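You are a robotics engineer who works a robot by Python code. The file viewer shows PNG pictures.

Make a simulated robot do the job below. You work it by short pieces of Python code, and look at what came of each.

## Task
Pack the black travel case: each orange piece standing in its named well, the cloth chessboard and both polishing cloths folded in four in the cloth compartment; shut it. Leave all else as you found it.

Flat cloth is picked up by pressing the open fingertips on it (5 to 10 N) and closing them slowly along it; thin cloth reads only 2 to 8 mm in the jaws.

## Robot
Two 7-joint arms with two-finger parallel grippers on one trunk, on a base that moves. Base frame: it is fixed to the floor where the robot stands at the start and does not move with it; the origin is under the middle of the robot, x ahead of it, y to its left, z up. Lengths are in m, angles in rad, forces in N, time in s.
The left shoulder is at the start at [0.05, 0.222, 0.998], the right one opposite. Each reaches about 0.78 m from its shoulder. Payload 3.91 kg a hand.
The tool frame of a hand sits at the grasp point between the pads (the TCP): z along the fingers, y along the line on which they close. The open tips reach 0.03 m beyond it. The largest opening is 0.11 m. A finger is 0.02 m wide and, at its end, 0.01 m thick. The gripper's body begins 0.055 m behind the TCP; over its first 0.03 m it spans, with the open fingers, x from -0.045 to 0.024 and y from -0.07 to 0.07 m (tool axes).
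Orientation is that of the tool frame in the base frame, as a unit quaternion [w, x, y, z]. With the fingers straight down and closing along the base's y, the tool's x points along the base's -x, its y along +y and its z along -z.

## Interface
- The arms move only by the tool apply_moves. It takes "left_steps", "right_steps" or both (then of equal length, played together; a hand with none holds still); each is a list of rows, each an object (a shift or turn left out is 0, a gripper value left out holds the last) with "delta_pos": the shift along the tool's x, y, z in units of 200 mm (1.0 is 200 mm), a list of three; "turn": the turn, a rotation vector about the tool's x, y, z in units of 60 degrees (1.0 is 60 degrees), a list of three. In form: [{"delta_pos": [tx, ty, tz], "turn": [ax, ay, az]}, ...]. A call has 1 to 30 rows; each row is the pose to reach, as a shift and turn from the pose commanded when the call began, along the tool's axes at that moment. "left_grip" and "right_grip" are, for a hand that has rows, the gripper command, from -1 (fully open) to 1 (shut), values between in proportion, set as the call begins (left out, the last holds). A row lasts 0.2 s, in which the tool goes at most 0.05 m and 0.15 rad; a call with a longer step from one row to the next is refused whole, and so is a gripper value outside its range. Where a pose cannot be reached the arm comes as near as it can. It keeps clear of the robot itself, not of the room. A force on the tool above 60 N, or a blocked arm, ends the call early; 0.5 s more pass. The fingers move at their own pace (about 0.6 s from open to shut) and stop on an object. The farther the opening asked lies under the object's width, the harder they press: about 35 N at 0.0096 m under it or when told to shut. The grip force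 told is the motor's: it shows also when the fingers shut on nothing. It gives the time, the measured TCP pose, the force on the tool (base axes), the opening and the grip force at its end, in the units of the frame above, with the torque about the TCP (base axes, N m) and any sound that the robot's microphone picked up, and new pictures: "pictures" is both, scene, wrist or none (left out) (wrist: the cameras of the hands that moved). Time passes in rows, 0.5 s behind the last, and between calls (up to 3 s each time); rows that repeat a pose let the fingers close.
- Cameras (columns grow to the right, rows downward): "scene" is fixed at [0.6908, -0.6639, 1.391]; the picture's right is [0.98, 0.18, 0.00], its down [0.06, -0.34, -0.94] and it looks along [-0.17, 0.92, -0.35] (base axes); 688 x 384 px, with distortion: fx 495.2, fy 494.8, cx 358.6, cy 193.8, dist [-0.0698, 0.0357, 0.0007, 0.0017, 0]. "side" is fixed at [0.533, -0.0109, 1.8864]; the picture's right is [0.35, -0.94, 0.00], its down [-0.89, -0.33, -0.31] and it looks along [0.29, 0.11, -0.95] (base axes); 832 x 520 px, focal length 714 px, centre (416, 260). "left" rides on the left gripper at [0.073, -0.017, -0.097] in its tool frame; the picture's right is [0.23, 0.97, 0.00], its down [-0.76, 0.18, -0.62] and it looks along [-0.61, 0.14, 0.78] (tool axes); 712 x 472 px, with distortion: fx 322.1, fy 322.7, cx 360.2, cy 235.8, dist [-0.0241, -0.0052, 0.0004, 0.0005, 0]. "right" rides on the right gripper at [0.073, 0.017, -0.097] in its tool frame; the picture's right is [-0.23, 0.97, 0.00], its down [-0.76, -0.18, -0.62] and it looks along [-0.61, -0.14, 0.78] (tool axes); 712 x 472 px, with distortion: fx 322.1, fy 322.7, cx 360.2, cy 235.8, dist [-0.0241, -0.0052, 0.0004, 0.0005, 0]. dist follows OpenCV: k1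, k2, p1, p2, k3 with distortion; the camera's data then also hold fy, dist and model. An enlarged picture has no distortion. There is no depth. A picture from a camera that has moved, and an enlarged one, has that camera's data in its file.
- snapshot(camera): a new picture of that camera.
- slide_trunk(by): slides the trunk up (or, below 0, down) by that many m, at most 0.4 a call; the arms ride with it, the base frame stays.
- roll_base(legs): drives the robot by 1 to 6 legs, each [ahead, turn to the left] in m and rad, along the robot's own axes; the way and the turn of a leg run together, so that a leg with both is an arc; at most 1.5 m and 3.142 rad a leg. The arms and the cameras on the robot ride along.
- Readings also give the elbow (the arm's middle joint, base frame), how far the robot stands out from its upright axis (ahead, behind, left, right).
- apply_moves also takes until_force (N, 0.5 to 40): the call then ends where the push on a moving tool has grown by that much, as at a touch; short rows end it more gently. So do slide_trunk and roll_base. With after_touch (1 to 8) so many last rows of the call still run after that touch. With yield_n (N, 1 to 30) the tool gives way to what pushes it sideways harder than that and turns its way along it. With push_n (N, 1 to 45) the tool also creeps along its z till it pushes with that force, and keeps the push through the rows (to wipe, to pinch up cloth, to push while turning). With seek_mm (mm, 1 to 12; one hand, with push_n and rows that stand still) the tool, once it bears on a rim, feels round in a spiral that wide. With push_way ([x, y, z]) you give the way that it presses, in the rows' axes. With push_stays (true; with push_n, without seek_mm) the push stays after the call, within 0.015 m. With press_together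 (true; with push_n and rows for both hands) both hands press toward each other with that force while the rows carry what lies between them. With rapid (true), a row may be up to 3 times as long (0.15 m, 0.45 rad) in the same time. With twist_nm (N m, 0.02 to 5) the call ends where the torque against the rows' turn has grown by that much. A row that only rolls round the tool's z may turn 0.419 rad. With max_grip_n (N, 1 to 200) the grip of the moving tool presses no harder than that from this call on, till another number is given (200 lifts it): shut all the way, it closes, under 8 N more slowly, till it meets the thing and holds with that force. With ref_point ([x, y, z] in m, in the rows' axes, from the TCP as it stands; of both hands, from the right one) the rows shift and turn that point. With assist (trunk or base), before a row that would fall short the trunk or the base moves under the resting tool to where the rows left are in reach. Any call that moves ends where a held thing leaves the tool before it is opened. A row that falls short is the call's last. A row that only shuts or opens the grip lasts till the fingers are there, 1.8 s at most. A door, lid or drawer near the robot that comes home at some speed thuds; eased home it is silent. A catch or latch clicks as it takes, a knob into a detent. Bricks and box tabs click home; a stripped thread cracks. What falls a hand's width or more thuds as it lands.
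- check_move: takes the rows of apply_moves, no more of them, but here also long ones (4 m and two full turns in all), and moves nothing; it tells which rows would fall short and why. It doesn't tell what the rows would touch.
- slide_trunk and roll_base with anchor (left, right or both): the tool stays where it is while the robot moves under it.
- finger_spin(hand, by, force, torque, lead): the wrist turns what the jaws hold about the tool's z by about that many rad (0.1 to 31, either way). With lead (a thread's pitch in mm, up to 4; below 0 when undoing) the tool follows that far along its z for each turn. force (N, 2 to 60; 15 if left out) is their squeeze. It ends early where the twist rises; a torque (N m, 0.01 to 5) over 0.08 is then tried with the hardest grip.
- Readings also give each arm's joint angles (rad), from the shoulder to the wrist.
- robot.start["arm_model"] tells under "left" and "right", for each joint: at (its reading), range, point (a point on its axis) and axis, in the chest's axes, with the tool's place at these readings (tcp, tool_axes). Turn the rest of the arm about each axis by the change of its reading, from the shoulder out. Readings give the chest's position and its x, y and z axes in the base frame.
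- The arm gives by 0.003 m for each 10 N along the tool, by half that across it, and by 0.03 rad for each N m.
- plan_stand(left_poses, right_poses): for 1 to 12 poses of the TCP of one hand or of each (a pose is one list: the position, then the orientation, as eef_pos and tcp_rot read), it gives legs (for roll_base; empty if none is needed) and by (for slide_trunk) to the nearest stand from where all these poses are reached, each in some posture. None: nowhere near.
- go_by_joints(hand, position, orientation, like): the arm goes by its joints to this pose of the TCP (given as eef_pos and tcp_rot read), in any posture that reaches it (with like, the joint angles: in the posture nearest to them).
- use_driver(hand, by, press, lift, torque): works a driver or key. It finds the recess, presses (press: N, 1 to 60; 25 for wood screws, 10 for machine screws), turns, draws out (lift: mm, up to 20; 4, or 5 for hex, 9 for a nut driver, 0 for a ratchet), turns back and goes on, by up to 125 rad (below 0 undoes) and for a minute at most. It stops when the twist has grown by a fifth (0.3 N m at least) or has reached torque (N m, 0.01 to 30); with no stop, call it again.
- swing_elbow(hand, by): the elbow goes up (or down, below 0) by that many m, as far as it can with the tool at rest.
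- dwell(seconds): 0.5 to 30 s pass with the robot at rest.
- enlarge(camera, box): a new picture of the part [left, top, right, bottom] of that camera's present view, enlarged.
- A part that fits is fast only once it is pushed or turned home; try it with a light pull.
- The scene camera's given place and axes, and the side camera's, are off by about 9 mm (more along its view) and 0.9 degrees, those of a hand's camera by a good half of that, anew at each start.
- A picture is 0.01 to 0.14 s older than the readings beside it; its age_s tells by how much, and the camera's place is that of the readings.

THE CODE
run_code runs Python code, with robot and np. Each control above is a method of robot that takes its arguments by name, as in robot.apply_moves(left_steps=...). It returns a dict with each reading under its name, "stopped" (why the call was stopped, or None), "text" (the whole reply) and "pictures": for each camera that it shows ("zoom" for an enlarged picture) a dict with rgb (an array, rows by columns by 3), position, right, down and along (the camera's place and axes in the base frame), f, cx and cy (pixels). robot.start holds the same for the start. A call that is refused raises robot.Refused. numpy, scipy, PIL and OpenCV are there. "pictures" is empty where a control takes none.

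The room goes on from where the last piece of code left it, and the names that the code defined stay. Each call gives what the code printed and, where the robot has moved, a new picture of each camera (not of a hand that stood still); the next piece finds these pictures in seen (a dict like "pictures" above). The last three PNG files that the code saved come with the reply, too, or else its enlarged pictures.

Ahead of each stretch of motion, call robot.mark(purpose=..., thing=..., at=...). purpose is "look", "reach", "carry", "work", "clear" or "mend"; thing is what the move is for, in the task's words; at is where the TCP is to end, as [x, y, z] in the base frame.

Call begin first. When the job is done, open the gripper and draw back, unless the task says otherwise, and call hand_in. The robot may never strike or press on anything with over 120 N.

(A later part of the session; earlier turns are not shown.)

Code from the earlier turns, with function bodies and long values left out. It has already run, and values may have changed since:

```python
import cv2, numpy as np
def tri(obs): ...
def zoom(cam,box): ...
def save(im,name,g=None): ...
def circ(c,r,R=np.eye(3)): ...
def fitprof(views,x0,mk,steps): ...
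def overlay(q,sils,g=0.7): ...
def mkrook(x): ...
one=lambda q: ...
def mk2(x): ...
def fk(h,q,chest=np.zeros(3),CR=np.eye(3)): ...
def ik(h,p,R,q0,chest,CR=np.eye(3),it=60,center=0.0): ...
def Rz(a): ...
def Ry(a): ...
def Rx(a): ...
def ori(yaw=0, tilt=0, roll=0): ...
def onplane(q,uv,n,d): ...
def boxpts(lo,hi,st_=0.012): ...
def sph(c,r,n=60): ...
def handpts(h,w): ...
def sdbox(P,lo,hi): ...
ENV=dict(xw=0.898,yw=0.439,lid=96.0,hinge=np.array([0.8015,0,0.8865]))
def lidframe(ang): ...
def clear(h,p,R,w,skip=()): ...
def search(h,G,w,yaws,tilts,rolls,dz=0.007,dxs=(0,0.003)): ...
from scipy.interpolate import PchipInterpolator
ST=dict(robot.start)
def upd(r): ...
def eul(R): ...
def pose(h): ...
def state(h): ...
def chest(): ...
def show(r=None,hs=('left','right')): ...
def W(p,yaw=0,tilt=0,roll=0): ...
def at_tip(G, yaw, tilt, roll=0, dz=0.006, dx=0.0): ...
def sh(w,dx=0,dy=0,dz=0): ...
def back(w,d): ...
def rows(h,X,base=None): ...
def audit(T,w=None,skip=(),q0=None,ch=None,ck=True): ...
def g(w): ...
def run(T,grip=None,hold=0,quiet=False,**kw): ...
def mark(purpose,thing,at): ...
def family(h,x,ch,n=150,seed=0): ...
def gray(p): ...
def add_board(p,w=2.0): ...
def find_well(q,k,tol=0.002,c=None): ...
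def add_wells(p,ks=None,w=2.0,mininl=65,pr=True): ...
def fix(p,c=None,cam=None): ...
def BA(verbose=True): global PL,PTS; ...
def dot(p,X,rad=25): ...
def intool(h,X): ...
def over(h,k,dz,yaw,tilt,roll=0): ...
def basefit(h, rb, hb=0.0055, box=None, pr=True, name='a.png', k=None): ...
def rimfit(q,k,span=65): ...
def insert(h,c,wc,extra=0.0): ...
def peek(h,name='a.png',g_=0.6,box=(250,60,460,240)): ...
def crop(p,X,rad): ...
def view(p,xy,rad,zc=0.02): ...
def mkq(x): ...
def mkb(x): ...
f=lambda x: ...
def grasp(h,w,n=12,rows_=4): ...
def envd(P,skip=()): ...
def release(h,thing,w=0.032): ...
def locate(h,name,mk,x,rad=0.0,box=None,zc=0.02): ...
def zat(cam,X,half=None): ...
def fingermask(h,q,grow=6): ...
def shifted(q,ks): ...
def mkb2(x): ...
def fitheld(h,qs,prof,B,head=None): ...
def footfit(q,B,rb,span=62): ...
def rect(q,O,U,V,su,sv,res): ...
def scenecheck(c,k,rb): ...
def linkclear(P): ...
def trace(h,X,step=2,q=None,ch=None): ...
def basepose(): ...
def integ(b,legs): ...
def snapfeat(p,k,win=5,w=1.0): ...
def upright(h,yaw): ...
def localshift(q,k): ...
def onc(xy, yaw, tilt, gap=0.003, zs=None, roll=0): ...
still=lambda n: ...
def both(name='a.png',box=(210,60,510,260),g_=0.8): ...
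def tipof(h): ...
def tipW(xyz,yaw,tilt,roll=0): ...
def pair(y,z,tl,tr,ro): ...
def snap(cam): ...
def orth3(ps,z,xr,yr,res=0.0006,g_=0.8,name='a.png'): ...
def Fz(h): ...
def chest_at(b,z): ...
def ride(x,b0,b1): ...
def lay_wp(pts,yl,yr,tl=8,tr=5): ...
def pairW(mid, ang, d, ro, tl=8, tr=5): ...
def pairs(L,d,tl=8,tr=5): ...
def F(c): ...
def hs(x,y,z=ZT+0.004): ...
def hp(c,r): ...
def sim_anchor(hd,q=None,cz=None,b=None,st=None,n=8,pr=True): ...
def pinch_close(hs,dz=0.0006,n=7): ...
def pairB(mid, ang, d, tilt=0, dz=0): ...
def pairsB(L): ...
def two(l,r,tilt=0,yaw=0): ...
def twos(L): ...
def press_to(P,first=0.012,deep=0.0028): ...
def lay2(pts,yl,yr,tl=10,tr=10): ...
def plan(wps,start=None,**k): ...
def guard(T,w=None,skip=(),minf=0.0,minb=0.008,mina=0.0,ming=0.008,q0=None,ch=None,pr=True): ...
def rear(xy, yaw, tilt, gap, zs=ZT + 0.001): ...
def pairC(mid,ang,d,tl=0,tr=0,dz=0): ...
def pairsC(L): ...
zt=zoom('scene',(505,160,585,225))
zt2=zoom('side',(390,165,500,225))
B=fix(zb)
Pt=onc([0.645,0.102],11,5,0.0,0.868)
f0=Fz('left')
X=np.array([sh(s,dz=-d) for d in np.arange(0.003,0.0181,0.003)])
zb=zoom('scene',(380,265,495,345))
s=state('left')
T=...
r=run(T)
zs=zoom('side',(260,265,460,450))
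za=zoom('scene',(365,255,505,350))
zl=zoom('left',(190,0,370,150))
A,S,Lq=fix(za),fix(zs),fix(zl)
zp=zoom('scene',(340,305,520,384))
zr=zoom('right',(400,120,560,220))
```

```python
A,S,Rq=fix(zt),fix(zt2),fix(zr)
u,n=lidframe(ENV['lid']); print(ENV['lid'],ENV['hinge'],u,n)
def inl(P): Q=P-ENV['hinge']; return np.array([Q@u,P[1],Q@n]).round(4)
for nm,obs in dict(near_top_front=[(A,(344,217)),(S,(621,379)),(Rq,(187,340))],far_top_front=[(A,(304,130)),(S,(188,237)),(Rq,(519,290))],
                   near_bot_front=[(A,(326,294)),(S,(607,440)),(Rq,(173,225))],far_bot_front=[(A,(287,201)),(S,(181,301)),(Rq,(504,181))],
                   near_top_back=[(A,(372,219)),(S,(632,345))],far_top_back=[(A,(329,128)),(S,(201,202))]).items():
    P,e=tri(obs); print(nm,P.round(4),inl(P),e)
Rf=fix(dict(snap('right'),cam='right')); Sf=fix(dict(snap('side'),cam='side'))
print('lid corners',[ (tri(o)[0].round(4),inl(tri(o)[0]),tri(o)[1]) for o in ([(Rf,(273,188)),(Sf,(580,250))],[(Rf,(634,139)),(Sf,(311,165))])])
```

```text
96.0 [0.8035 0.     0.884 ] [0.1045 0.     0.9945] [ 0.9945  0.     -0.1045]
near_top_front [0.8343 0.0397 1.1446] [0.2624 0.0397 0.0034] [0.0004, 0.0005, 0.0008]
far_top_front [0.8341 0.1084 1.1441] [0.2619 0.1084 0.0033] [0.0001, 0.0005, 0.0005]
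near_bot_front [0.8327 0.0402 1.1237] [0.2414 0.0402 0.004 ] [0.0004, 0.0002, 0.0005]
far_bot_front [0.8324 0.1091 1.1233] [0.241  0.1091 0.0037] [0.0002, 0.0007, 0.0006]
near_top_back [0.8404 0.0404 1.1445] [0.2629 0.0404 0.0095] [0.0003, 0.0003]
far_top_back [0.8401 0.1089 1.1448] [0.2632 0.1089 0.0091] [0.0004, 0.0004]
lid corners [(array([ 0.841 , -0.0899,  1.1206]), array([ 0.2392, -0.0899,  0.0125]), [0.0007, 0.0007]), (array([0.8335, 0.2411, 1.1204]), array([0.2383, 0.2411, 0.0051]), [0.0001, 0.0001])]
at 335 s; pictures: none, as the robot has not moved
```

```python
YT=0.0746
def tabW(ang,tilt,uu=0.2555,nn=0.0063,pd=0.0225):
    u,n=lidframe(ang); P=ENV['hinge']+u*uu+n*nn; P=np.array([P[0],YT,P[2]])
    return W(P-ori(0,tilt)[:,2]*pd,0,tilt,0)
def arc_check(h,tilts,q=None,angs=(96,80,65,50,35,20,10,0)):
    c,CR=chest(); q=np.array(ST[h+'_joint angles'] if q is None else q)
    X=plan({h:[tabW(96,tilts[0])]})[h]
    for x in X: q,e=ik(h,x[:3],ori(*x[3:]),q,c,CR)
    for a_ in np.linspace(96,0,33):
        ENV['lid']=a_; x=tabW(a_,np.interp(a_,[0,96],tilts[::-1])); q,e=ik(h,x[:3],ori(*x[3:]),q,c,CR); P=fk(h,q,c,CR)[2]
        if round(a_)%12==0: print(h,round(a_),x.round(3),q.round(2),P[3].round(3),round(e,4),linkclear(P),clear(h,x[:3],ori(*x[3:]),0.07))
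    ENV['lid']=96.0
arc_check('right',(55,50)); arc_check('left',(55,55))
```

```text
right 96 [ 0.818  0.075  1.15   0.    55.     0.   ] [ 1.6   0.21 -1.47  1.16  0.61 -1.49  1.38] [ 0.591 -0.203  1.228] 0.0 ('lid', 0.171) {'f': ('lid', 0.0036), 'b': ('lid', 0.0815)}
right 84 [ 0.765  0.075  1.152  0.    54.375  0.   ] [ 1.6   0.24 -1.46  1.38  0.62 -1.65  1.48] [ 0.593 -0.211  1.228] 0.0 ('lid', 0.168) {'f': ('lid', 0.0037), 'b': ('lid', 0.0849)}
right 72 [ 0.712  0.075  1.142  0.    53.75   0.   ] [ 1.58  0.23 -1.46  1.55  0.63 -1.79  1.59] [ 0.593 -0.21   1.222] 0.0 ('lid', 0.139) {'f': ('lid', 0.0044), 'b': ('lid', 0.088)}
right 60 [ 0.663  0.075  1.122  0.    53.125  0.   ] [ 1.54  0.2  -1.48  1.69  0.63 -1.9   1.71] [ 0.591 -0.202  1.21 ] 0.0 ('lid', 0.116) {'f': ('lid', 0.0058), 'b': ('lid', 0.0907)}
right 48 [ 0.619  0.075  1.092  0.    52.5    0.   ] [ 1.48  0.16 -1.51  1.78  0.61 -1.99  1.83] [ 0.585 -0.189  1.191] 0.0 ('lid', 0.096) {'f': ('lid', 0.008), 'b': ('lid', 0.0929)}
right 36 [ 0.583  0.075  1.053  0.    51.875  0.   ] [ 1.46  0.1  -1.62  1.83  0.64 -2.01  1.99] [ 0.579 -0.175  1.182] 0.0 ('lid', 0.081) {'f': ('lid', 0.0086), 'b': ('lid', 0.0923)}
right 24 [ 0.555  0.075  1.008  0.    51.25   0.   ] [ 1.39  0.05 -1.71  1.83  0.61 -2.    2.1 ] [ 0.569 -0.162  1.159] 0.0 ('lid', 0.075) {'f': ('lid', 0.0067), 'b': ('lid', 0.0802)}
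right 12 [ 0.538  0.075  0.958  0.    50.625  0.   ] [ 1.29  0.01 -1.8   1.78  0.55 -1.97  2.18] [ 0.557 -0.155  1.131] 0.0 ('lid', 0.079) {'f': ('lid', 0.0051), 'b': ('lid', 0.0671)}
right 0 [ 0.531  0.075  0.905  0.    50.     0.   ] [ 1.2  -0.01 -1.89  1.69  0.48 -1.89  2.22] [ 0.545 -0.153  1.104] 0.0 ('lid', 0.094) {'f': ('lid', 0.0041), 'b': ('table', 0.0444)}
left 96 [ 0.818  0.075  1.15   0.    55.     0.   ] [ 1.75 -0.09 -1.77  0.87  1.22 -0.73  0.79] [0.4   0.194 1.266] 0.0 ('lid', 0.171) {'f': ('lid', 0.0036), 'b': ('lid', 0.0815)}
left 84 [ 0.765  0.075  1.152  0.    55.     0.   ] [ 1.83  0.09 -1.81  1.27  1.07 -0.8   1.08] [0.376 0.242 1.289] 0.0 ('leftwall', 0.129) {'f': ('lid', 0.0037), 'b': ('lid', 0.0847)}
left 72 [ 0.712  0.075  1.142  0.    55.     0.   ] [ 1.86  0.22 -1.83  1.57  0.94 -0.88  1.27] [0.354 0.275 1.297] 0.0 ('leftwall', 0.096) {'f': ('lid', 0.0043), 'b': ('lid', 0.0877)}
left 60 [ 0.663  0.075  1.121  0.    55.     0.   ] [ 1.86  0.32 -1.85  1.82  0.81 -0.96  1.43] [0.337 0.299 1.293] 0.0 ('leftwall', 0.072) {'f': ('lid', 0.0055), 'b': ('lid', 0.0903)}
left 48 [ 0.619  0.075  1.091  0.    55.     0.   ] [ 1.81  0.39 -1.88  2.01  0.67 -1.05  1.56] [0.326 0.316 1.279] 0.0 ('leftwall', 0.055) {'f': ('lid', 0.0075), 'b': ('lid', 0.0925)}
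left 36 [ 0.582  0.075  1.052  0.    55.     0.   ] [ 1.73  0.43 -1.94  2.14  0.5  -1.13  1.67] [0.321 0.327 1.255] 0.0 ('leftwall', 0.044) {'f': ('lid', 0.0089), 'b': ('lid', 0.094)}
left 24 [ 0.554  0.075  1.007  0.    55.     0.   ] [ 1.62  0.45 -2.01  2.2   0.31 -1.19  1.76] [0.32  0.331 1.222] 0.0 ('leftwall', 0.04) {'f': ('lid', 0.0072), 'b': ('lid', 0.084)}
left 12 [ 0.536  0.075  0.956  0.    55.     0.   ] [ 1.49  0.44 -2.09  2.18  0.13 -1.21  1.82] [0.319 0.33  1.185] 0.0 ('leftwall', 0.041) {'f': ('lid', 0.0056), 'b': ('lid', 0.0716)}
left 0 [ 0.53   0.075  0.903  0.    55.     0.   ] [ 1.36  0.42 -2.16  2.08 -0.03 -1.19  1.88] [0.317 0.323 1.149] 0.0 ('leftwall', 0.048) {'f': ('lid', 0.0044), 'b': ('table', 0.0312)}
at 335 s; pictures: none, as the robot has not moved
```

```python
TA_=[0,20,40,70,96]; TT_=[44,41,41,47,52]
def tt(a): return float(PchipInterpolator(TA_,TT_)(np.clip(a,0,96)))
G=tabW(96,tt(96))
wp={'right':[W([0.735,0.0,1.195],10,51,0),back(G,0.052),back(G,0.022),G],
    'left':[W([0.665,0.30,1.03],3,13,0),W([0.65,0.322,1.04],0,12,0),W([0.648,0.325,1.041],0,12,0),W([0.647,0.326,1.042],0,12,0)]}
T=plan(wp,vs=[0.18,0.16,0.08,0.04]); 
try: guard(T,w=0.088,minf=0.002)
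except Exception as e: print(e)
q=audit({'right':T['right']},w=0.088,ck=False)['right']; c,CR=chest()
Lf=T['left'][-1]; LP=Lf[:3]+np.vstack(handpts('left',0.03))@ori(*Lf[3:]).T; print('left min y',LP[:,1].min(),'max y',LP[:,1].max())
for a_ in np.linspace(96,0,33):
    ENV['lid']=a_; x=tabW(a_,tt(a_)); q,e=ik('right',x[:3],ori(*x[3:]),q,c,CR); P=fk('right',q,c,CR)[2]
    if round(a_)%12==0: print(round(a_),x.round(3),q.round(2),round(e,4),linkclear(P),clear('right',x[:3],ori(*x[3:]),0.07))
ENV['lid']=96.0
```

```text
right 11 rows {'f': ('lid', 0.0036), 'b': ('lid', 0.0823), 'arm': ('lid', 0.172)} ik 0.0001 q [ 1.62  0.2  -1.47  1.12  0.68 -1.48  1.34] el [ 0.59  -0.201  1.233]
left 11 rows {'f': ('leftwall', 0.055), 'b': ('leftwall', 0.052), 'arm': ('leftwall', 0.041)} ik 0.0001 q [ 1.67  0.45 -1.74  0.99  1.7  -1.31  0.09] el [0.319 0.33  1.241]
gap 0.147 end 0.15
right 11 rows {'f': ('lid', 0.0036), 'b': ('lid', 0.0823), 'arm': ('lid', 0.172)} ikerr 0.0001 q [ 1.62  0.2  -1.47  1.12  0.68 -1.48  1.34] elbow [ 0.59  -0.201  1.233]
left min y 0.263 max y 0.389
96 [ 0.819  0.075  1.151  0.    52.     0.   ] [ 1.62  0.2  -1.47  1.12  0.68 -1.48  1.34] 0.0001 ('lid', 0.172) {'f': ('lid', 0.0036), 'b': ('lid', 0.0823)}
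84 [ 0.766  0.075  1.153  0.    49.716  0.   ] [ 1.62  0.23 -1.45  1.33  0.72 -1.64  1.44] 0.0 ('lid', 0.171) {'f': ('lid', 0.0039), 'b': ('lid', 0.0861)}
72 [ 0.714  0.075  1.144  0.    47.391  0.   ] [ 1.6   0.23 -1.43  1.5   0.75 -1.77  1.55] 0.0 ('lid', 0.143) {'f': ('lid', 0.0049), 'b': ('lid', 0.0894)}
60 [ 0.665  0.075  1.124  0.    44.573  0.   ] [ 1.56  0.21 -1.42  1.63  0.79 -1.87  1.67] 0.0 ('lid', 0.122) {'f': ('lid', 0.0072), 'b': ('lid', 0.0922)}
48 [ 0.622  0.075  1.095  0.    41.746  0.   ] [ 1.5   0.18 -1.43  1.72  0.8  -1.94  1.78] 0.0 ('lid', 0.104) {'f': ('lid', 0.009), 'b': ('lid', 0.0938)}
36 [ 0.586  0.075  1.056  0.    41.     0.   ] [ 1.42  0.14 -1.48  1.79  0.77 -1.97  1.9 ] 0.0 ('lid', 0.082) {'f': ('lid', 0.0069), 'b': ('lid', 0.082)}
24 [ 0.558  0.075  1.011  0.    41.     0.   ] [ 1.34  0.11 -1.57  1.82  0.7  -1.97  2.  ] 0.0 ('lid', 0.073) {'f': ('lid', 0.0054), 'b': ('lid', 0.0696)}
12 [ 0.54   0.075  0.96   0.    41.624  0.   ] [ 1.25  0.07 -1.67  1.79  0.61 -1.93  2.08] 0.0 ('lid', 0.077) {'f': ('lid', 0.0043), 'b': ('lid', 0.0577)}
0 [ 0.532  0.075  0.906  0.    44.     0.   ] [ 1.17  0.04 -1.78  1.71  0.5  -1.86  2.14] 0.0 ('lid', 0.091) {'f': ('lid', 0.0038), 'b': ('lid', 0.0482)}
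at 335 s; pictures: scene, side
```

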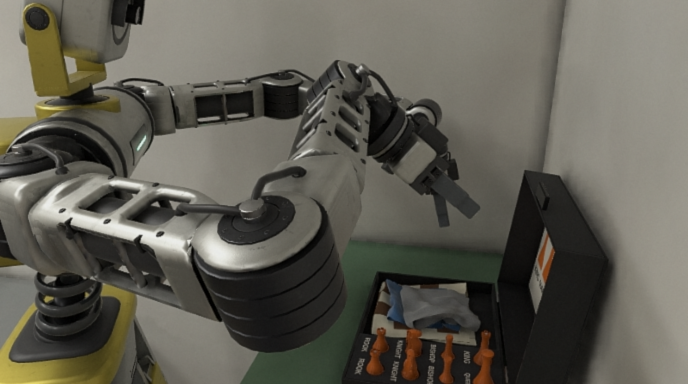

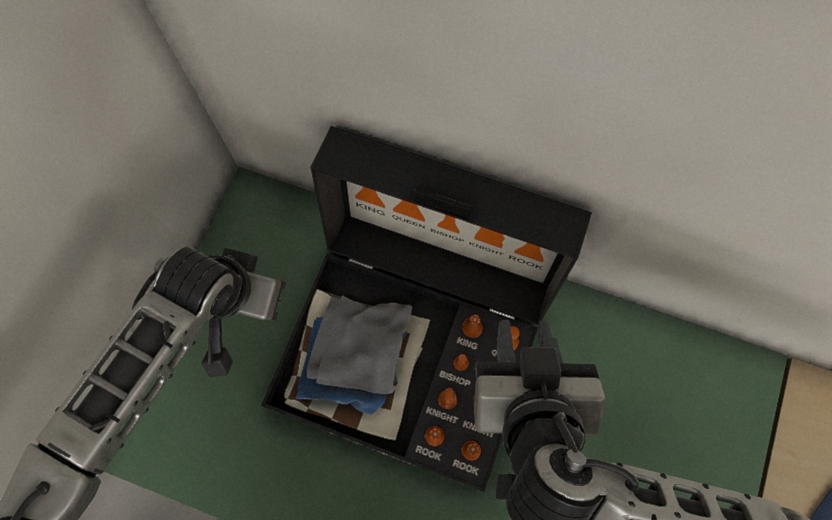

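```python
mark('reach','lid of the travel case',G)
r=run(T,grip={'right':0.088,'left':0.028},max_grip_n=200)
peek('right',box=(170,70,560,330),g_=0.5)
zt=zoom('scene',(495,150,595,225)); save(zt['rgb'],'b.png',0.5)
```

```text
stopped: None t 337.6 []
right [0.8186 0.0749 1.1515] ytr [-0.1 52.2 -0.1] w 0.0873 gf 0.0 F [-0.7, 1.7, 2.7] elbow [0.59, -0.2, 1.232] q [1.606, 0.197, -1.452, 1.122, 0.658, -1.489, 1.342]
left [0.6471 0.3254 1.0418] ytr [ 0.  11.8  0.1] w 0.0279 gf 0.2 F [2.1, -2.2, 0.9] elbow [0.32, 0.33, 1.242] q [1.667, 0.449, -1.744, 0.983, 1.696, -1.306, 0.087]
at 338 s; pictures: scene, right, left, side, a.png, b.png
```

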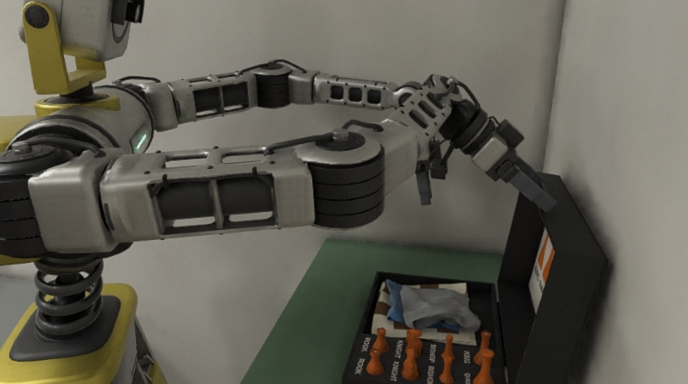

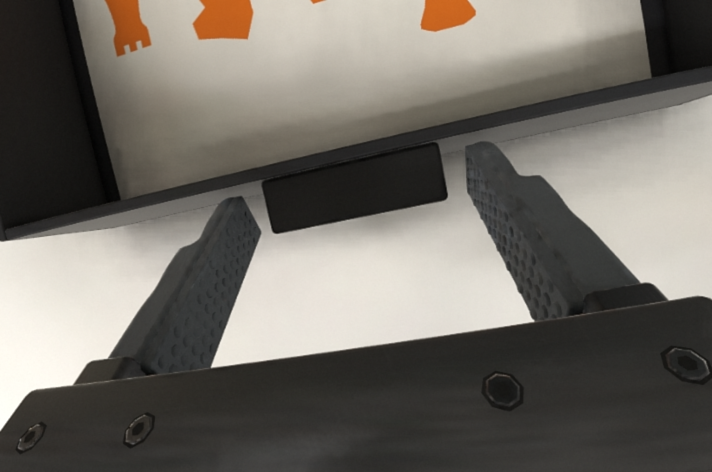

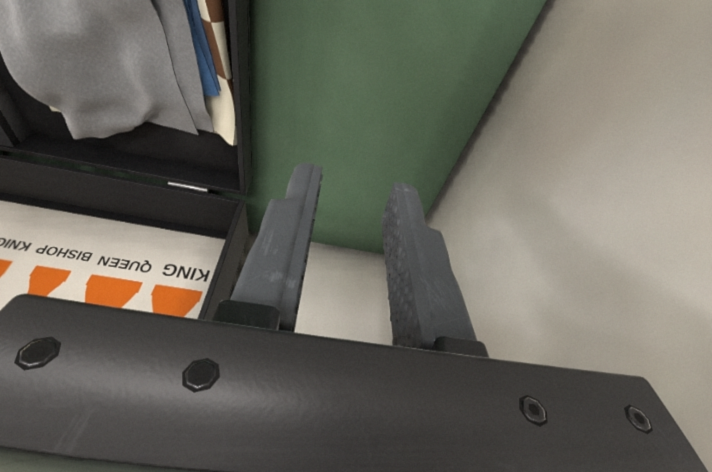

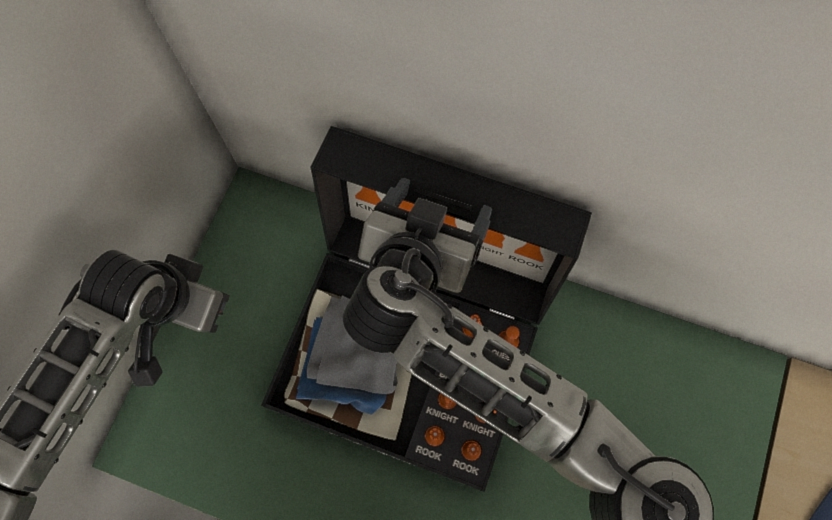

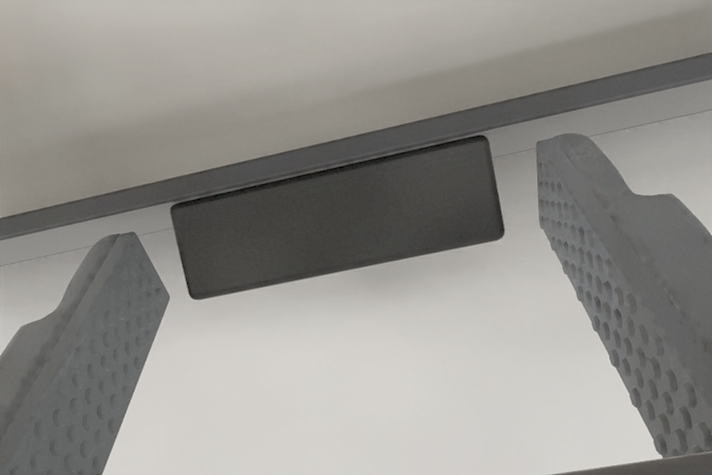

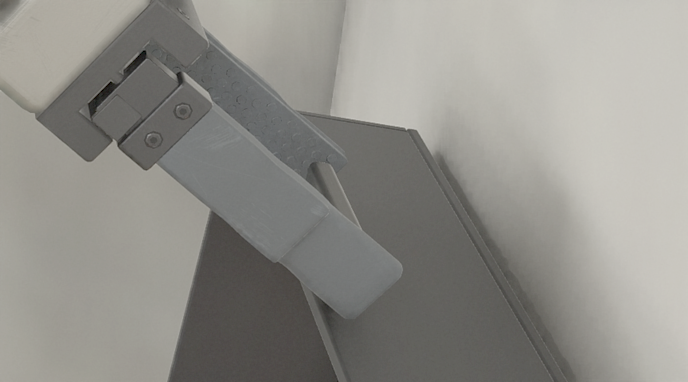

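```python
mark('work','lid of the travel case',tabW(0,tt(0)))
r=upd(robot.apply_moves(right_steps=still(5),right_grip=1,max_grip_n=14)); show(r,('right',))
def arc(a0,a1,N,ease=True):
    t=np.linspace(0,1,N+1)[1:]; s_=(1-np.cos(np.pi*t))/2*0.6+t*0.4 if ease else t
    return np.array([tabW(a,tt(a)) for a in a0+(a1-a0)*s_])
if 0.062<ST['right_grip_width']<0.075:
    r=run({'right':arc(96,55,11)}); print(ST['right_torque'],[l for l in r['text'].split('\n') if 'sound' in l or 'reach' in l])
    peek('right',box=(170,70,560,330),g_=0.5)
```

```text
stopped: None t 340.1 []
right [0.819  0.0751 1.1514] ytr [ 0.1 52.2 -0.1] w 0.0699 gf 14.2 F [-0.2, 4.3, 2.4] elbow [0.59, -0.201, 1.232] q [1.604, 0.199, -1.452, 1.124, 0.658, -1.487, 1.34]
stopped: None t 342.8 []
right [0.646  0.0753 1.1128] ytr [ 0.  43.3  0.1] w 0.0699 gf 14.1 F [-0.9, 4.7, 0.2] elbow [0.591, -0.204, 1.236] q [1.618, 0.211, -1.525, 1.677, 0.887, -1.833, 1.785]
[0.15, 0.11, -0.05] []
at 343 s; pictures: scene, right, side, a.png
```

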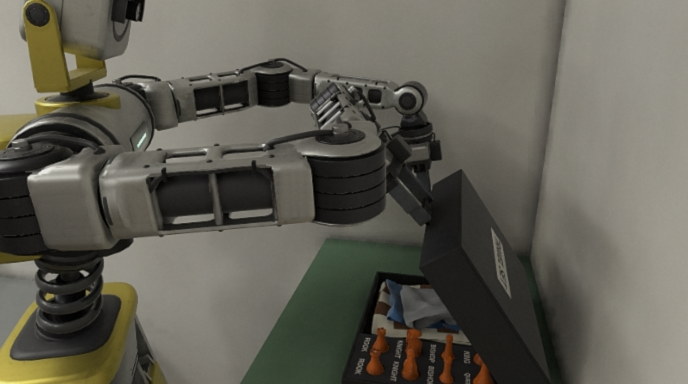

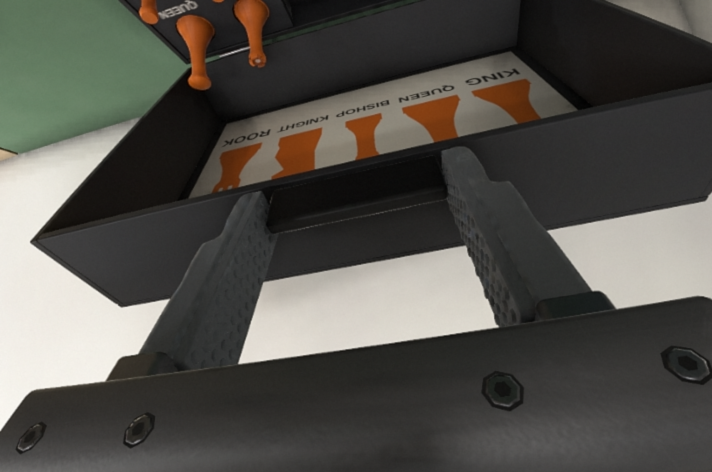

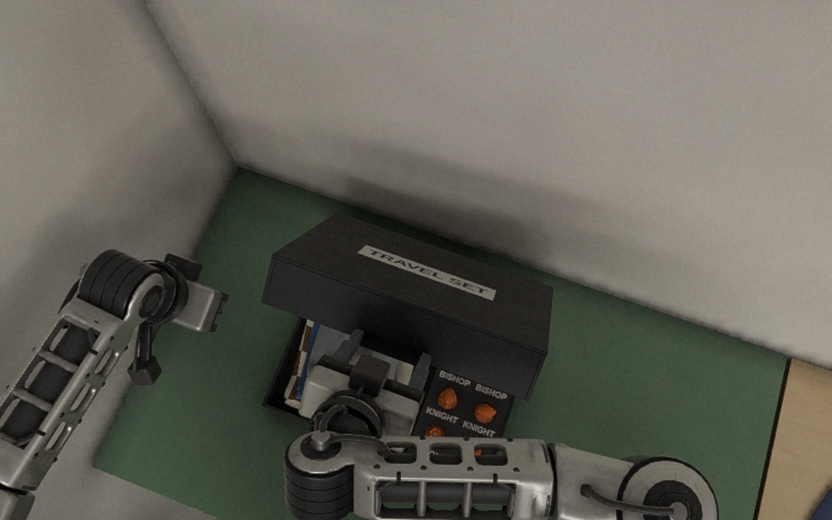

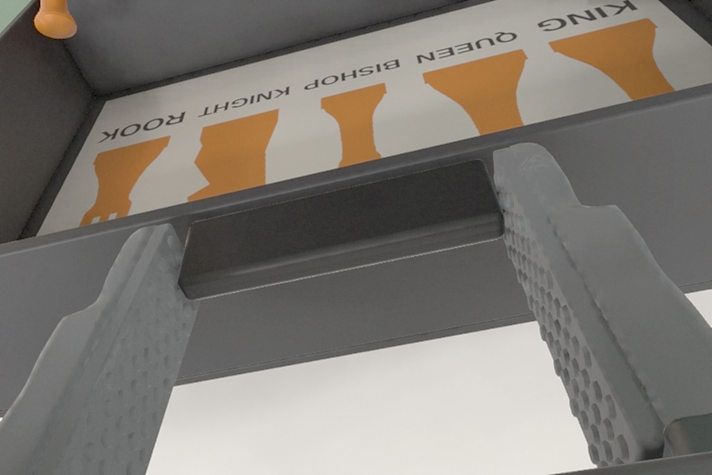

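```python
r=run({'right':arc(55,4,15)}); print(ST['right_torque'],[l for l in r['text'].split('\n') if 'sound' in l or 'reach' in l])
peek('right',box=(170,70,560,330),g_=0.5)
zt=zoom('scene',(310,250,570,384)); save(zt['rgb'],'b.png',0.5)
```

```text
stopped: None t 346.1 []
right [0.5326 0.0746 0.9259] ytr [ 0.1 43.   0.2] w 0.0699 gf 14.6 F [-2.7, 5.7, 0.9] elbow [0.561, -0.145, 1.169] q [1.424, -0.017, -1.965, 1.745, 0.787, -1.726, 2.33]
[0.13, -0.09, 0.22] []
at 346 s; pictures: scene, right, side, a.png, b.png
```

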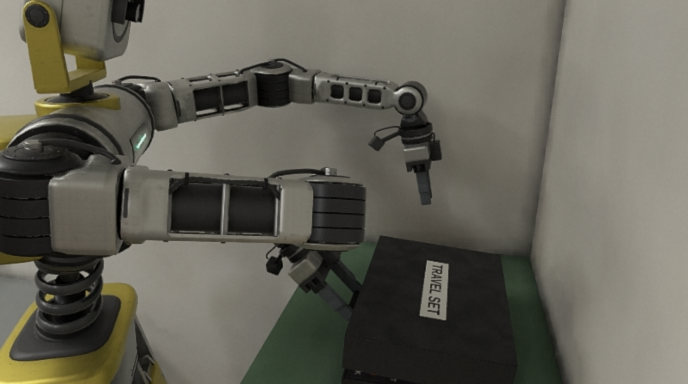

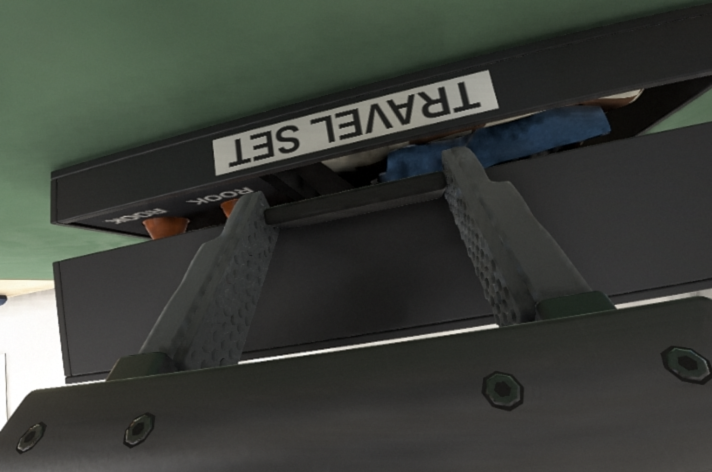

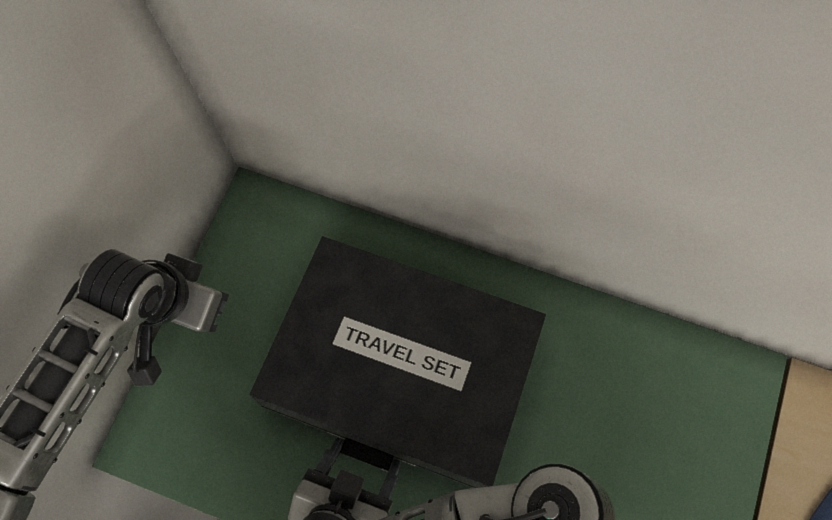

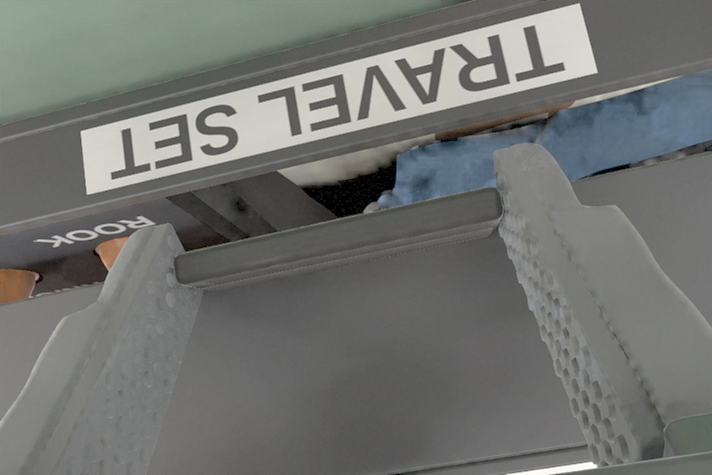

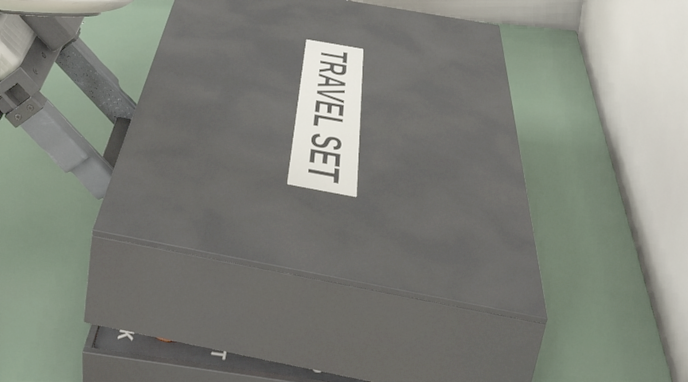

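```python
X=np.array([tabW(a,tt(a)) for a in (3.1,2.2,1.4,0.7,0.1,-0.4,-0.9,-1.3)])
r=upd(robot.apply_moves(right_steps=rows('right',X),until_force=6)); show(r,('right',)); print(r['text'][-900:]); print(tabW(0,44))
peek('right',box=(30,40,712,400),g_=0.5)
zt=zoom('scene',(320,310,520,384)); save(zt['rgb'],'b.png',0.5)
```

```text
stopped: stopped in row 8 (right hand): the force on the tool changed by as much as was asked; the commanded pose now lies on the row's line, as far along as the tool got t 348.3 []
right [0.5312 0.0746 0.9052] ytr [ 0.  43.8  0.1] w 0.0699 gf 14.2 F [-2.7, 4.1, 2.4] elbow [0.556, -0.141, 1.155] q [1.379, -0.037, -2.002, 1.702, 0.74, -1.714, 2.344]
1
left_joint angles: [1.676, 0.445, -1.763, 0.979, 1.714, -1.297, 0.084]
left_elbow: [0.32, 0.329, 1.245]
right_eef_pos: [0.5312, 0.0746, 0.9052]
right_tcp_rot: [0.373, 0.0, 0.928, 0.001]
right_wrist_force: [-2.7, 4.1, 2.4]
right_torque: [0.13, 0.12, 0.28]
right_grip_width: 0.0699
right_gripper_force: 14.2
right_joint angles: [1.379, -0.037, -2.002, 1.702, 0.74, -1.714, 2.344]
right_elbow: [0.556, -0.141, 1.155]
right joints allow a turn about the tool's z of: [1.571, -5.585]
trunk travel left (down, up): [-0.462, 0.02]
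robot x, y, heading: [0.1679, -0.1092, 0.436]
stands out: [0.66, 0.29, 0.4, 0.29]
chest position: [0.1662, -0.11, 1.2199]
chest axes: [[0.9055, 0.4244, 0.0001], [-0.4244, 0.9055, -0.0005], [-0.0003, 0.0004, 1.0]]
stopped in row 8 (right hand): the force on the tool changed by as much as was asked; the commanded pose now lies on the row's line, as far along as the tool got
[ 0.5324  0.0746  0.9065  0.     44.      0.    ]
at 348 s; pictures: scene, right, side, a.png, b.png
```

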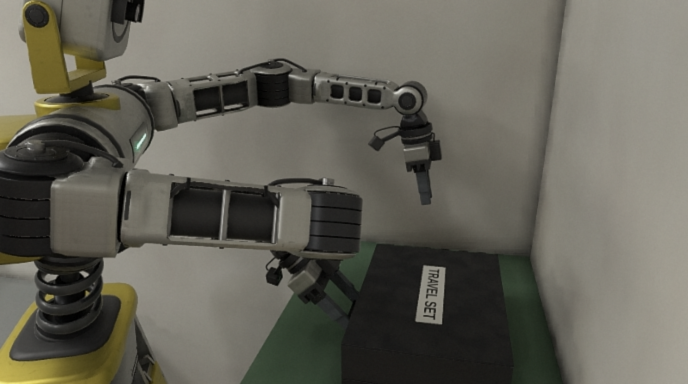

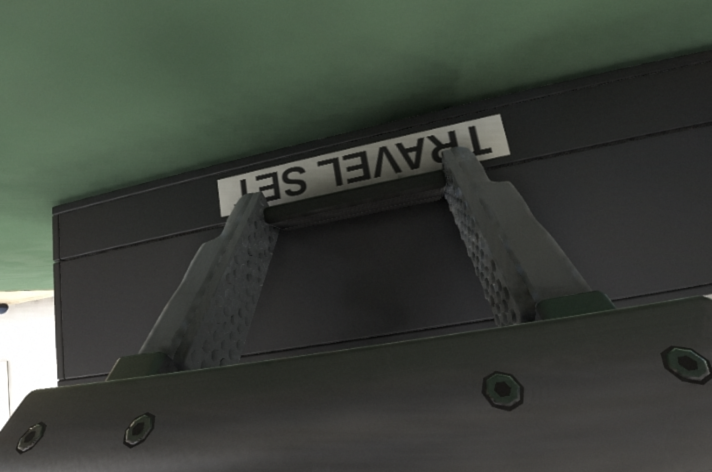

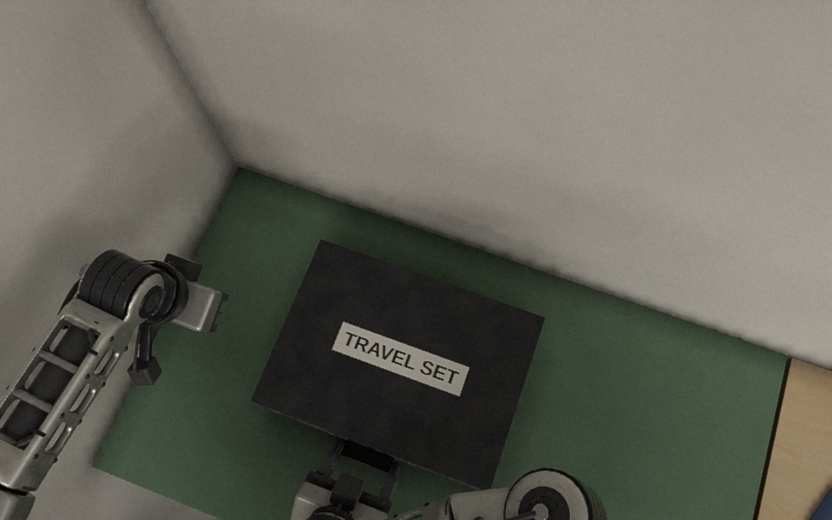

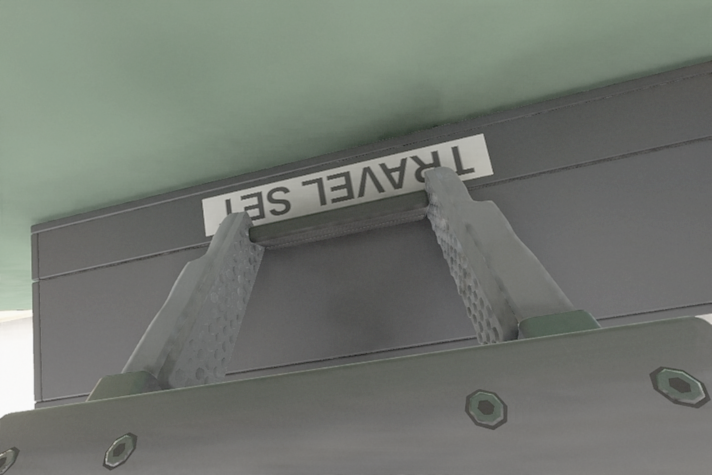

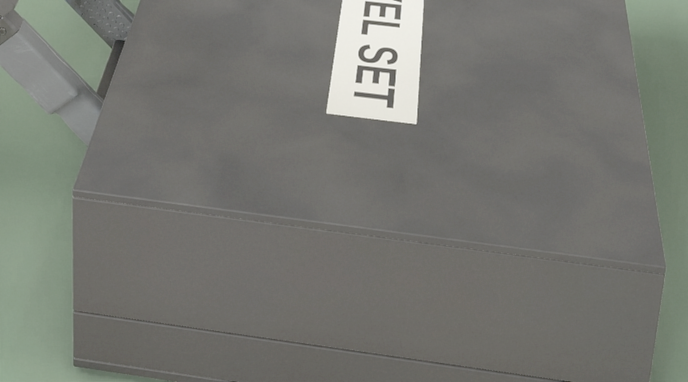

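```python
ENV['lid']=0.0
print(state('right')); print(state('left'))
print(ENV)
```

```text
[ 0.5312  0.0746  0.9052  0.0427 43.7943  0.1063]
[ 0.6471  0.3261  1.0422 -0.     11.8201  0.    ]
{'xw': 0.8997, 'yw': 0.441, 'lid': 0.0, 'hinge': array([0.8035, 0.    , 0.884 ])}
at 348 s; pictures: none, as the robot has not moved
```

```python
s=state('right')
wps=[back(s,0.045), W([0.47,0.03,1.03],0,35)]
T=plan({'right':wps})
print(len(T['right'])); print(T['right'].round(3))
try:
    guard(T,w=0.09,minf=-0.02)
except Exception as e: print(e)
from PIL import Image
for c in ('scene','side','right'):
    p=robot.snapshot(camera=c)['pictures'][c]
    Image.fromarray(p['rgb']).save(f'/tmp/now_{c}.png')
```

```text
6
[[ 0.522  0.075  0.913  0.043 43.794  0.106]
 [ 0.502  0.075  0.934  0.043 43.794  0.106]
 [ 0.485  0.068  0.968  0.036 42.495  0.091]
 [ 0.474  0.051  1.     0.02  39.096  0.05 ]
 [ 0.47   0.036  1.022  0.006 36.206  0.015]
 [ 0.47   0.03   1.03  -0.    35.    -0.   ]]
right 6 rows {'f': ('lid', 0.0146), 'b': ('lid', 0.0607), 'arm': ('lid', 0.136)} ik 0.0 q [ 1.51  0.06 -1.65  2.1   1.08 -2.    2.4 ] el [ 0.575 -0.163  1.201]
gap 0.199 end 0.214
at 348 s; pictures: scene, side, now_scene.png, now_side.png, now_right.png
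```

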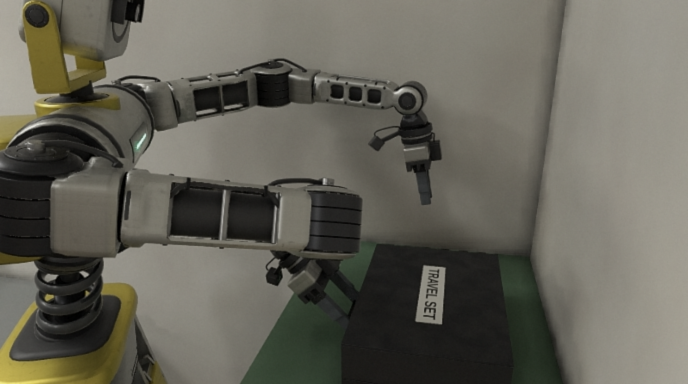

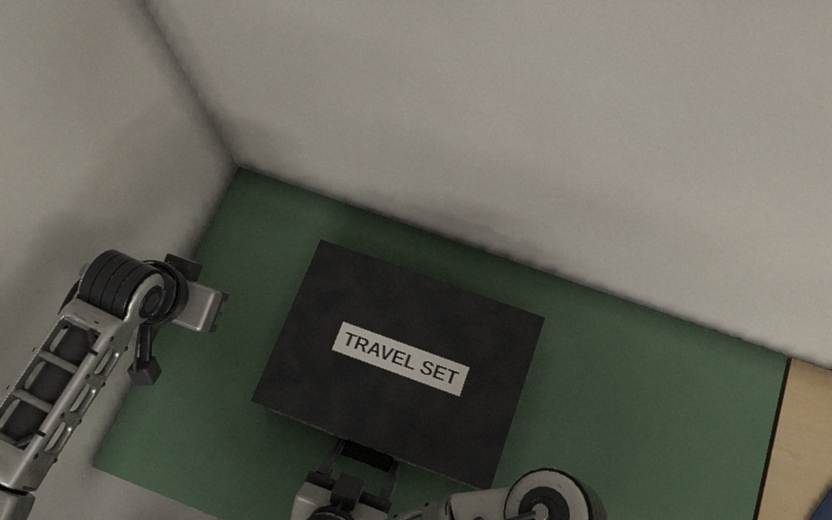

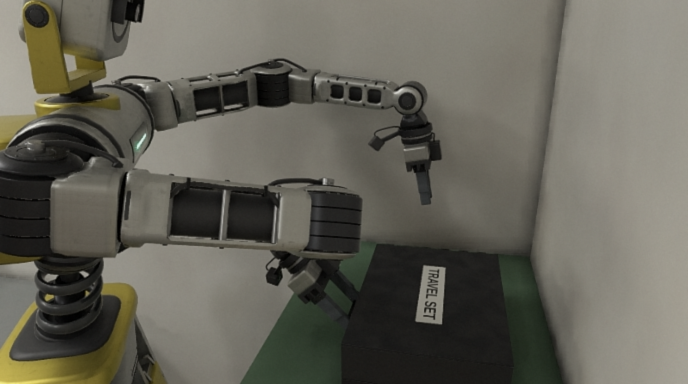

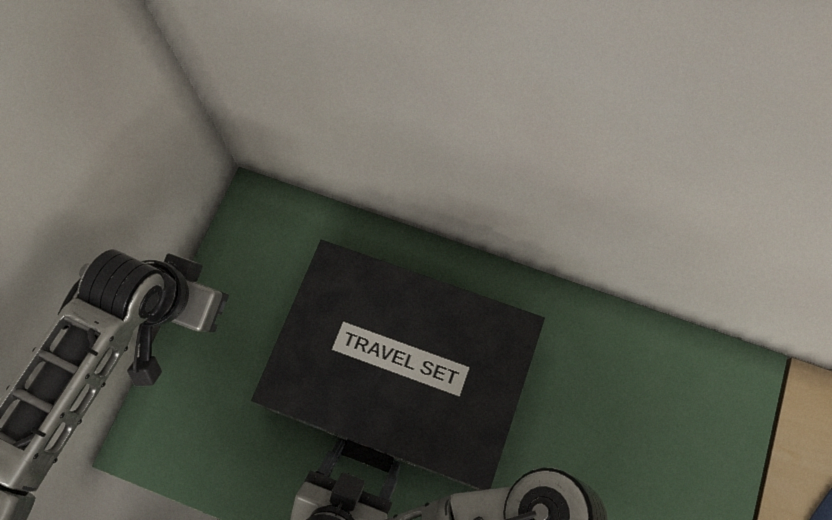

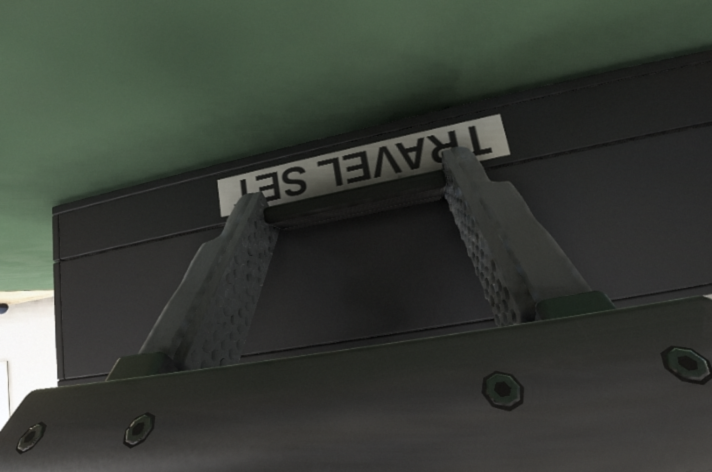

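```python
s=state('right')
for e in (W([0.47,0.04,1.0],0,25),W([0.48,0.05,1.0],0,28),W([0.46,0.06,0.99],0,25),W([0.47,0.07,1.0],0,25)):
    T=plan({'right':[back(s,0.04),e]})
    print(e)
    try: guard(T,w=0.09,minf=-0.02)
    except Exception as ex: print(ex)
```

```text
[ 0.47  0.04  1.    0.   25.    0.  ]
right 6 rows {'f': ('lid', 0.0144), 'b': ('lid', 0.0609), 'arm': ('lid', 0.136)} ik 0.0 q [ 1.45  0.11 -1.65  2.03  1.11 -1.85  2.32] el [ 0.579 -0.177  1.183]
gap 0.198 end 0.206
[ 0.48  0.05  1.    0.   28.    0.  ]
right 5 rows {'f': ('lid', 0.0165), 'b': ('lid', 0.0633), 'arm': ('lid', 0.137)} ik 0.0 q [ 1.47  0.09 -1.67  1.98  1.08 -1.85  2.3 ] el [ 0.577 -0.17   1.188]
gap 0.195 end 0.195
[ 0.46  0.06  0.99  0.   25.    0.  ]
right 6 rows {'f': ('lid', 0.014), 'b': ('lid', 0.0608), 'arm': ('lid', 0.136)} ik 0.0002 q [ 1.43  0.04 -1.66  1.95  1.09 -1.84  2.32] el [ 0.569 -0.157  1.176]
gap 0.195 end 0.195
[ 0.47  0.07  1.    0.   25.    0.  ]
right 6 rows {'f': ('lid', 0.0144), 'b': ('lid', 0.0609), 'arm': ('lid', 0.136)} ik 0.0 q [ 1.45  0.03 -1.64  1.9   1.11 -1.83  2.27] el [ 0.569 -0.156  1.183]
gap 0.18 end 0.18
at 348 s; pictures: scene, side
```

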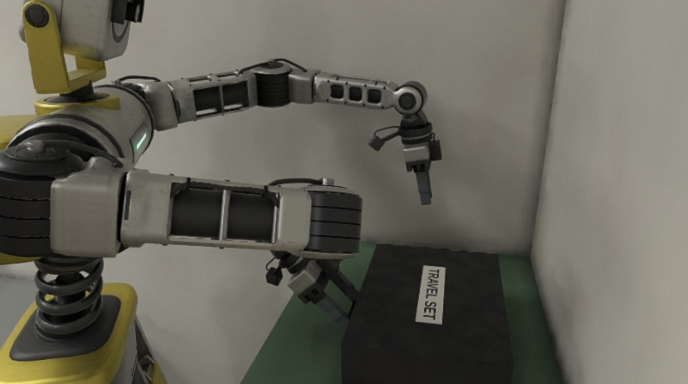

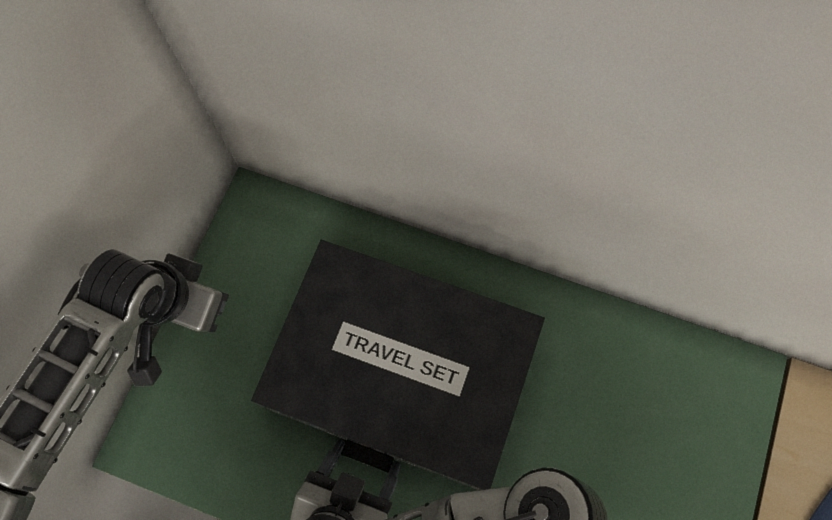

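```python
e=W([0.46,0.06,1.0],0,27)
mark('clear','lid of the black travel case',e)
r=upd(robot.apply_moves(right_steps=still(1),right_grip=g(0.092),max_grip_n=200))
print(r['stopped'], r['right_grip_width'] if 'right_grip_width' in r else ST['right_grip_width'])
assert ST['right_grip_width']>0.082
s=state('right')
T=plan({'right':[back(s,0.04),e]})
guard(T,w=0.092,minf=-0.02)
r=run(T)
print(r['text'])
```

```text
None 0.092
right 6 rows {'f': ('lid', 0.0137), 'b': ('lid', 0.061), 'arm': ('lid', 0.136)} ik 0.0002 q [ 1.44  0.02 -1.65  1.96  1.09 -1.88  2.33] el [ 0.568 -0.153  1.181]
gap 0.195 end 0.195
stopped: None t 352.2 []
right [0.4611 0.0587 1.    ] ytr [ 0.2 27.  -0.1] w 0.092 gf 0.1 F [-1.5, 0.7, 0.3] elbow [0.569, -0.15, 1.214] q [1.56, 0.016, -1.738, 1.962, 1.173, -1.766, 2.379]
time_s: 352.2
left_eef_pos: [0.6473, 0.3258, 1.0423]
left_tcp_rot: [0.103, 0.0, 0.995, 0.0]
left_wrist_force: [-1.1, -0.8, 0.6]
left_torque: [0.19, 0.0, 0.17]
left_grip_width: 0.0279
left_gripper_force: 0.0
left_joint angles: [1.674, 0.445, -1.763, 0.979, 1.712, -1.297, 0.086]
left_elbow: [0.32, 0.329, 1.245]
right_eef_pos: [0.4611, 0.0587, 1.0]
right_tcp_rot: [0.233, -0.002, 0.972, 0.0]
right_wrist_force: [-1.5, 0.7, 0.3]
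right_torque: [0.25, -0.01, -0.11]
right_grip_width: 0.092
right_gripper_force: 0.1
right_joint angles: [1.56, 0.016, -1.738, 1.962, 1.173, -1.766, 2.379]
right_elbow: [0.569, -0.15, 1.214]
right joints allow a turn about the tool's z of: [0.698, -5.411]
trunk travel left (down, up): [-0.462, 0.02]
robot x, y, heading: [0.1679, -0.1092, 0.436]
stands out: [0.66, 0.29, 0.4, 0.29]
chest position: [0.1664, -0.1103, 1.2205]
chest axes: [[0.9055, 0.4244, 0.0], [-0.4244, 0.9055, -0.0001], [0.0, 0.0001, 1.0]]
at 352 s; pictures: scene, right, side
```

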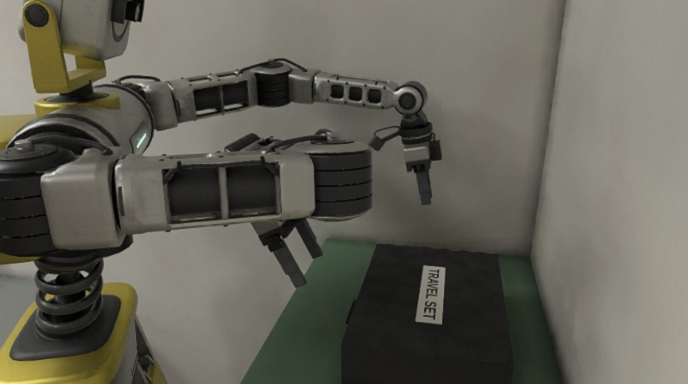

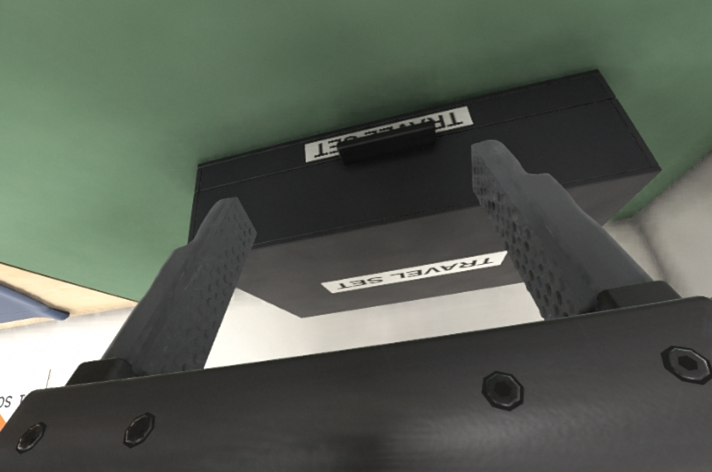

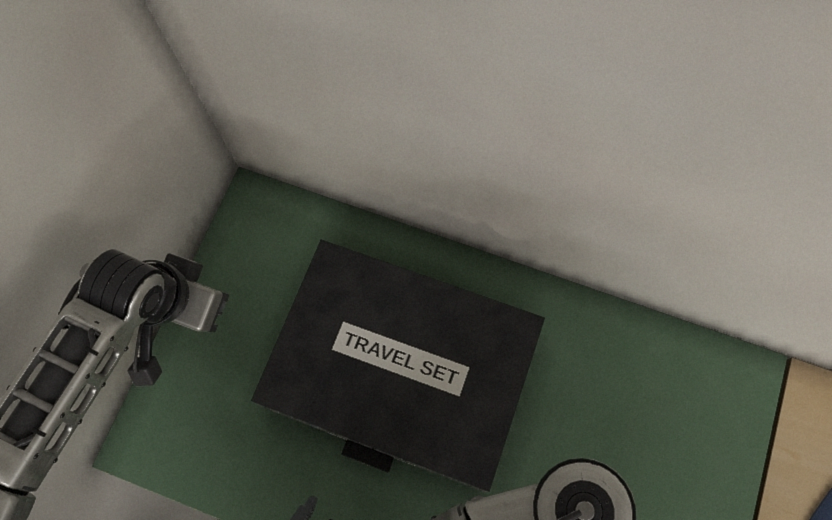

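```python
from PIL import Image
def gam(a,gm=0.55): return (255*(a/255.0)**gm).astype('uint8')
z=robot.enlarge(camera='right',box=[170,50,680,330])['pictures']['zoom']['rgb']
Image.fromarray(gam(z)).save('/tmp/fin_seam.png')
a=robot.start['pictures']['side']['rgb']; b=robot.snapshot(camera='side')['pictures']['side']['rgb']
Image.fromarray(gam(np.vstack([a,b]),0.7)).save('/tmp/fin_side.png')
l=robot.snapshot(camera='left')['pictures']['left']['rgb']
Image.fromarray(gam(l,0.6)).save('/tmp/fin_left.png')
```

```text
at 352 s; pictures: fin_seam.png, fin_side.png, fin_left.png
```

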